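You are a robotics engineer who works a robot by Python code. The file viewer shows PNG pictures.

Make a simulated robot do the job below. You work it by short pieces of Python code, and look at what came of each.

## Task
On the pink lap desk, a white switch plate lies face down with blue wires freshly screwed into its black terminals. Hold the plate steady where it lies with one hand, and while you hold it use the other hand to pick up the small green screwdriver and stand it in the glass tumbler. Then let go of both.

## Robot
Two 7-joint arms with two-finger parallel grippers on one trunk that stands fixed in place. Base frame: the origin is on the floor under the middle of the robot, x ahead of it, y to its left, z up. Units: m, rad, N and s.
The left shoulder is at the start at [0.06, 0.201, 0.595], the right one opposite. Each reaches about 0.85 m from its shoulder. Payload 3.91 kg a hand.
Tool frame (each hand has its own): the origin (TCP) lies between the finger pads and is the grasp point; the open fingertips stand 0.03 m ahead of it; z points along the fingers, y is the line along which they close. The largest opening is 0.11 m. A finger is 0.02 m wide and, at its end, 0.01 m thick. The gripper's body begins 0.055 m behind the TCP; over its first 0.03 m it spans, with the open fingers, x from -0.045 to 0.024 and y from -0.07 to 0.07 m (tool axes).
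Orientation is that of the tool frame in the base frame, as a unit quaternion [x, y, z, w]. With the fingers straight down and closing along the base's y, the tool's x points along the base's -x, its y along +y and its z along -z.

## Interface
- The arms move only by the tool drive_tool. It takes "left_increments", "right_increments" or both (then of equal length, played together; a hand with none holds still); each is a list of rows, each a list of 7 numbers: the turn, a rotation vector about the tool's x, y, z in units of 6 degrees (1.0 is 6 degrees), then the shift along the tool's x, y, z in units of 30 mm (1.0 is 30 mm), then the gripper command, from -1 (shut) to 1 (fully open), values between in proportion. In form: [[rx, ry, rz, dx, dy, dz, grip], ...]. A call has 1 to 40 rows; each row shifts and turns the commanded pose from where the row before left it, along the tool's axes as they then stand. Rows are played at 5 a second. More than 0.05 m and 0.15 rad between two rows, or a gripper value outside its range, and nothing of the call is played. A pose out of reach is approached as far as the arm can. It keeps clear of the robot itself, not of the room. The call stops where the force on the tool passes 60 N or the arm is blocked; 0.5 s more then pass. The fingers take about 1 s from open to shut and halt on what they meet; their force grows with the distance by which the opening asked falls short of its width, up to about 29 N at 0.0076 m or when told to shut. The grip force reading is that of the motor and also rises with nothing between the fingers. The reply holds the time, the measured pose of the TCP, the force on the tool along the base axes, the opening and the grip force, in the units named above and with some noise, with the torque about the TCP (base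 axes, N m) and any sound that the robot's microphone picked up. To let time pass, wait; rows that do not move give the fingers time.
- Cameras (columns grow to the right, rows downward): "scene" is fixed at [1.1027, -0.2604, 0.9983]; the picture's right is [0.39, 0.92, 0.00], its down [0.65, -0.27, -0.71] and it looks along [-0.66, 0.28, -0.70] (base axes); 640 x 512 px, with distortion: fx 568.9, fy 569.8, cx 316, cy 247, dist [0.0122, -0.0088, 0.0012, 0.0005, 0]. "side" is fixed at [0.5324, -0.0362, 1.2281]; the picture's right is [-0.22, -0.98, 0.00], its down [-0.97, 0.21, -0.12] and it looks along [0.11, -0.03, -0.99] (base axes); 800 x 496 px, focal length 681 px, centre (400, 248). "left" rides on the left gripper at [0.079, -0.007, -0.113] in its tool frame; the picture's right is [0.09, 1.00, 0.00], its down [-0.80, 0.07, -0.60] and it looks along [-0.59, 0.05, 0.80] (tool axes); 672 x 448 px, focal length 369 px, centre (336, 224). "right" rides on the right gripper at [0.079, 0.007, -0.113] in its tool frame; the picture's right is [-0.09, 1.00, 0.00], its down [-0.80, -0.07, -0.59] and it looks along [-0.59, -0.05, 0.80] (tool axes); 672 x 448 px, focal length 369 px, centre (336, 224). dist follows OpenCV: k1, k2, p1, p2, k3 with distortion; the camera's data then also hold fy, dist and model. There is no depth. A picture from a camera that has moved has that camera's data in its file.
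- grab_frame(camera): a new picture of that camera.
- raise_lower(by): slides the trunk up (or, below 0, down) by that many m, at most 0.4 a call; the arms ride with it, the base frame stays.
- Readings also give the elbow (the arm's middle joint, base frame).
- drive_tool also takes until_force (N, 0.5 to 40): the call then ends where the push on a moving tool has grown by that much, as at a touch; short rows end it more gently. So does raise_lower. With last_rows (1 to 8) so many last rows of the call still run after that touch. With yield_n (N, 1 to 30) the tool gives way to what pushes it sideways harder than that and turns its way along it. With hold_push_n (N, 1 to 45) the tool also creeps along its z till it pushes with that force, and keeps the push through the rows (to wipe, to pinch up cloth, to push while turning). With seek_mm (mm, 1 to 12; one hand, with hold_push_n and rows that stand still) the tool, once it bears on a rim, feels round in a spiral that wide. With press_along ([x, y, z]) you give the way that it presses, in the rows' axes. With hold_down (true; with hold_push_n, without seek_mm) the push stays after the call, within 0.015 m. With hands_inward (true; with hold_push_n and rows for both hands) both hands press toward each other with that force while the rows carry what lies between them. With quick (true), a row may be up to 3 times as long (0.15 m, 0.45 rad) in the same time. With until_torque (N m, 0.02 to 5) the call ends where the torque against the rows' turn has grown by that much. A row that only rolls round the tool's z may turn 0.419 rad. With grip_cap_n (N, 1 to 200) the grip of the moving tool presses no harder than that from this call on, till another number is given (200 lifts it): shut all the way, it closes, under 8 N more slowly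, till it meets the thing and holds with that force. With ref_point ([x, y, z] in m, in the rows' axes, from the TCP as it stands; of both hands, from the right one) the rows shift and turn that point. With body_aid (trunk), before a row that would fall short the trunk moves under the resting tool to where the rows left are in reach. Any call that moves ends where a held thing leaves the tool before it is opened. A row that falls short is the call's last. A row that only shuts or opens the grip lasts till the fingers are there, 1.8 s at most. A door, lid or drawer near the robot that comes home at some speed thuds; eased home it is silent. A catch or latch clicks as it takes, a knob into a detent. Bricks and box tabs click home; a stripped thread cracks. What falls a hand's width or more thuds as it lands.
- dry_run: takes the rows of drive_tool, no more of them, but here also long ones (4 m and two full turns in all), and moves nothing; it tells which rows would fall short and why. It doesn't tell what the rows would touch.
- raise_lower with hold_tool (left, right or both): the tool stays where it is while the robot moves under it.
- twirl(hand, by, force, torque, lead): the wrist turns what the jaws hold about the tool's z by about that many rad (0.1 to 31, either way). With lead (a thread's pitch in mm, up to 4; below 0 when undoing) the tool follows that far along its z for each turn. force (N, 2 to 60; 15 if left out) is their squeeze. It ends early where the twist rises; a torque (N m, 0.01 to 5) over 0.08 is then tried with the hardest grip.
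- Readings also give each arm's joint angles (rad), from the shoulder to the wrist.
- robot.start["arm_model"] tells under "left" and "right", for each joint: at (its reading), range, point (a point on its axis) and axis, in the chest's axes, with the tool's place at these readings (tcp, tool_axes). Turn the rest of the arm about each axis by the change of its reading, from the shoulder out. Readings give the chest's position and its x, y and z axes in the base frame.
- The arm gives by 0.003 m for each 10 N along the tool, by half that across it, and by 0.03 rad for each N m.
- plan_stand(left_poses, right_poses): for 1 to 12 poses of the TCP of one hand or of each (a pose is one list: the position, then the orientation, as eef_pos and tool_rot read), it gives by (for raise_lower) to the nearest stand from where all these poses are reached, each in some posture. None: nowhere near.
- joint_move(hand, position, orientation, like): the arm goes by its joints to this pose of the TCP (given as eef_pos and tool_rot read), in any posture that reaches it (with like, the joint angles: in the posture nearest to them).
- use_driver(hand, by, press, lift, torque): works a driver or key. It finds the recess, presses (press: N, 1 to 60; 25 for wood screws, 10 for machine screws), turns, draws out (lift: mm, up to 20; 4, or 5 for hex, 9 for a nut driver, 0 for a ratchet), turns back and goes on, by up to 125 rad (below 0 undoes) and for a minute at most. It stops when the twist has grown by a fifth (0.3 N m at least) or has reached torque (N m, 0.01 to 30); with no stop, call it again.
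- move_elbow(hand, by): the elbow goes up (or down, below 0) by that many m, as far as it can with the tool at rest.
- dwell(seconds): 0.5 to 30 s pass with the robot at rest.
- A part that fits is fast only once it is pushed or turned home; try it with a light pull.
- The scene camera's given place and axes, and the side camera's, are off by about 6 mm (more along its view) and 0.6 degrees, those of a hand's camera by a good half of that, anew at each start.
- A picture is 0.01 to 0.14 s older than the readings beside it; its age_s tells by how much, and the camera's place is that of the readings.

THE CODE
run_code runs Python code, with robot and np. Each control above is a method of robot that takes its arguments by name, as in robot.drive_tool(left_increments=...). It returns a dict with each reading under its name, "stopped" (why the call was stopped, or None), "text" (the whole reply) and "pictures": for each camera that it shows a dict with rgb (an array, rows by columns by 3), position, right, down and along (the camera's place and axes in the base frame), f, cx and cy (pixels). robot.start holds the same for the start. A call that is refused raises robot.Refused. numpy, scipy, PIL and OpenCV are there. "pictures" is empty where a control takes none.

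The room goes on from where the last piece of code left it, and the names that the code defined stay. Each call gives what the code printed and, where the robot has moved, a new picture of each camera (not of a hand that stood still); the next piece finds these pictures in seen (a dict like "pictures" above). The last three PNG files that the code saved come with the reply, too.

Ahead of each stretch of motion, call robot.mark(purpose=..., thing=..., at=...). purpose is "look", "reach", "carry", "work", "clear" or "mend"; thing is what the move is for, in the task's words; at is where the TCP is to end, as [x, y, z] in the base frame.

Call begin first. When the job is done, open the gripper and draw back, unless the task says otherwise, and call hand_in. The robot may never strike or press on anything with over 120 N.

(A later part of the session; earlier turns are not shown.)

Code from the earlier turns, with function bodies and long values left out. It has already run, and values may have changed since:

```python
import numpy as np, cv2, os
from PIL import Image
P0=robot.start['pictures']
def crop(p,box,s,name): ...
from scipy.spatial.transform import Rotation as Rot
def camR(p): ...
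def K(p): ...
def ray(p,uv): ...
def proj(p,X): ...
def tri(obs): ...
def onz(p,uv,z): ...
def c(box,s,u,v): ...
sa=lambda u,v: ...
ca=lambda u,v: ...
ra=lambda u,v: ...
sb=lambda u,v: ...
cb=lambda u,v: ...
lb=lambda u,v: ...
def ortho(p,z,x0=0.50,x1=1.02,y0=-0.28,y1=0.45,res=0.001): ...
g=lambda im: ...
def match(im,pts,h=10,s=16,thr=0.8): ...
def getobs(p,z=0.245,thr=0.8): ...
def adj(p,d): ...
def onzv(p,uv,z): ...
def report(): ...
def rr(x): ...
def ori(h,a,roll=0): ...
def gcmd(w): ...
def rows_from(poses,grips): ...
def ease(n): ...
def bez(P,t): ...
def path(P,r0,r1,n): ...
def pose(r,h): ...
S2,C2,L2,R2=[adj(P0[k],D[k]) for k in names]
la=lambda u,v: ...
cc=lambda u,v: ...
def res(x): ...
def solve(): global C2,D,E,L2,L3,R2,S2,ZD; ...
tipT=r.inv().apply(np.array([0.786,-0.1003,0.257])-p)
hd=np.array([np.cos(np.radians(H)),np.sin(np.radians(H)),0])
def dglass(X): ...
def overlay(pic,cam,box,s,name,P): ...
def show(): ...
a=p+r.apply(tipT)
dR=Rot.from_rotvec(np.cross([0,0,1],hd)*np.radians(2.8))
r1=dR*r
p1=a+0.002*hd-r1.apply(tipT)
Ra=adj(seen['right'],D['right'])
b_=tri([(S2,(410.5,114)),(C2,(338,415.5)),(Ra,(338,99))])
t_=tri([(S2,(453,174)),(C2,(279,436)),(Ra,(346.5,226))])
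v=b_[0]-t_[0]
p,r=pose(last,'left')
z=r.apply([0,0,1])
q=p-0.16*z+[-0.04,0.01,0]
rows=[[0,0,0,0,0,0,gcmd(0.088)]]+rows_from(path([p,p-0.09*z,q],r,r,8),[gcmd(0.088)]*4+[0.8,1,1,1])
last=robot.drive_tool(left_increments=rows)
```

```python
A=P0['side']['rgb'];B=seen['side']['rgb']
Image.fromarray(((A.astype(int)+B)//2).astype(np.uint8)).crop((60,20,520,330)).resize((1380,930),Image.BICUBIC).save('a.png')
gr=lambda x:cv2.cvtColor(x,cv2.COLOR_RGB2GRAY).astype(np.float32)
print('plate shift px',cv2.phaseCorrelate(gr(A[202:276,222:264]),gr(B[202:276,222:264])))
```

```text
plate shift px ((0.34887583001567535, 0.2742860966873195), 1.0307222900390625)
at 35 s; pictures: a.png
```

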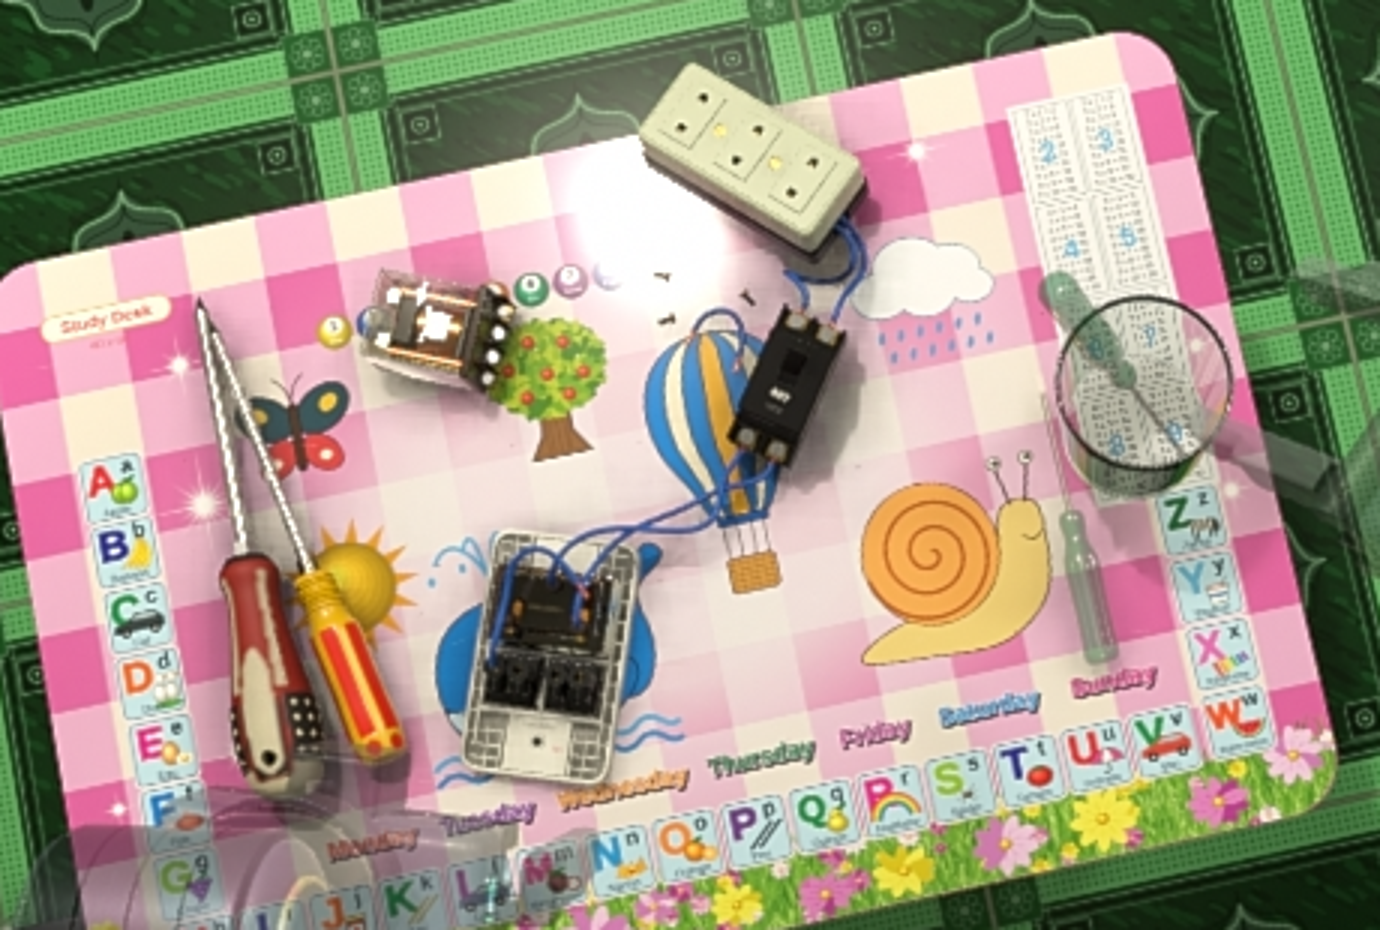

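Request:
hand_in()

```text
Handed in.
```

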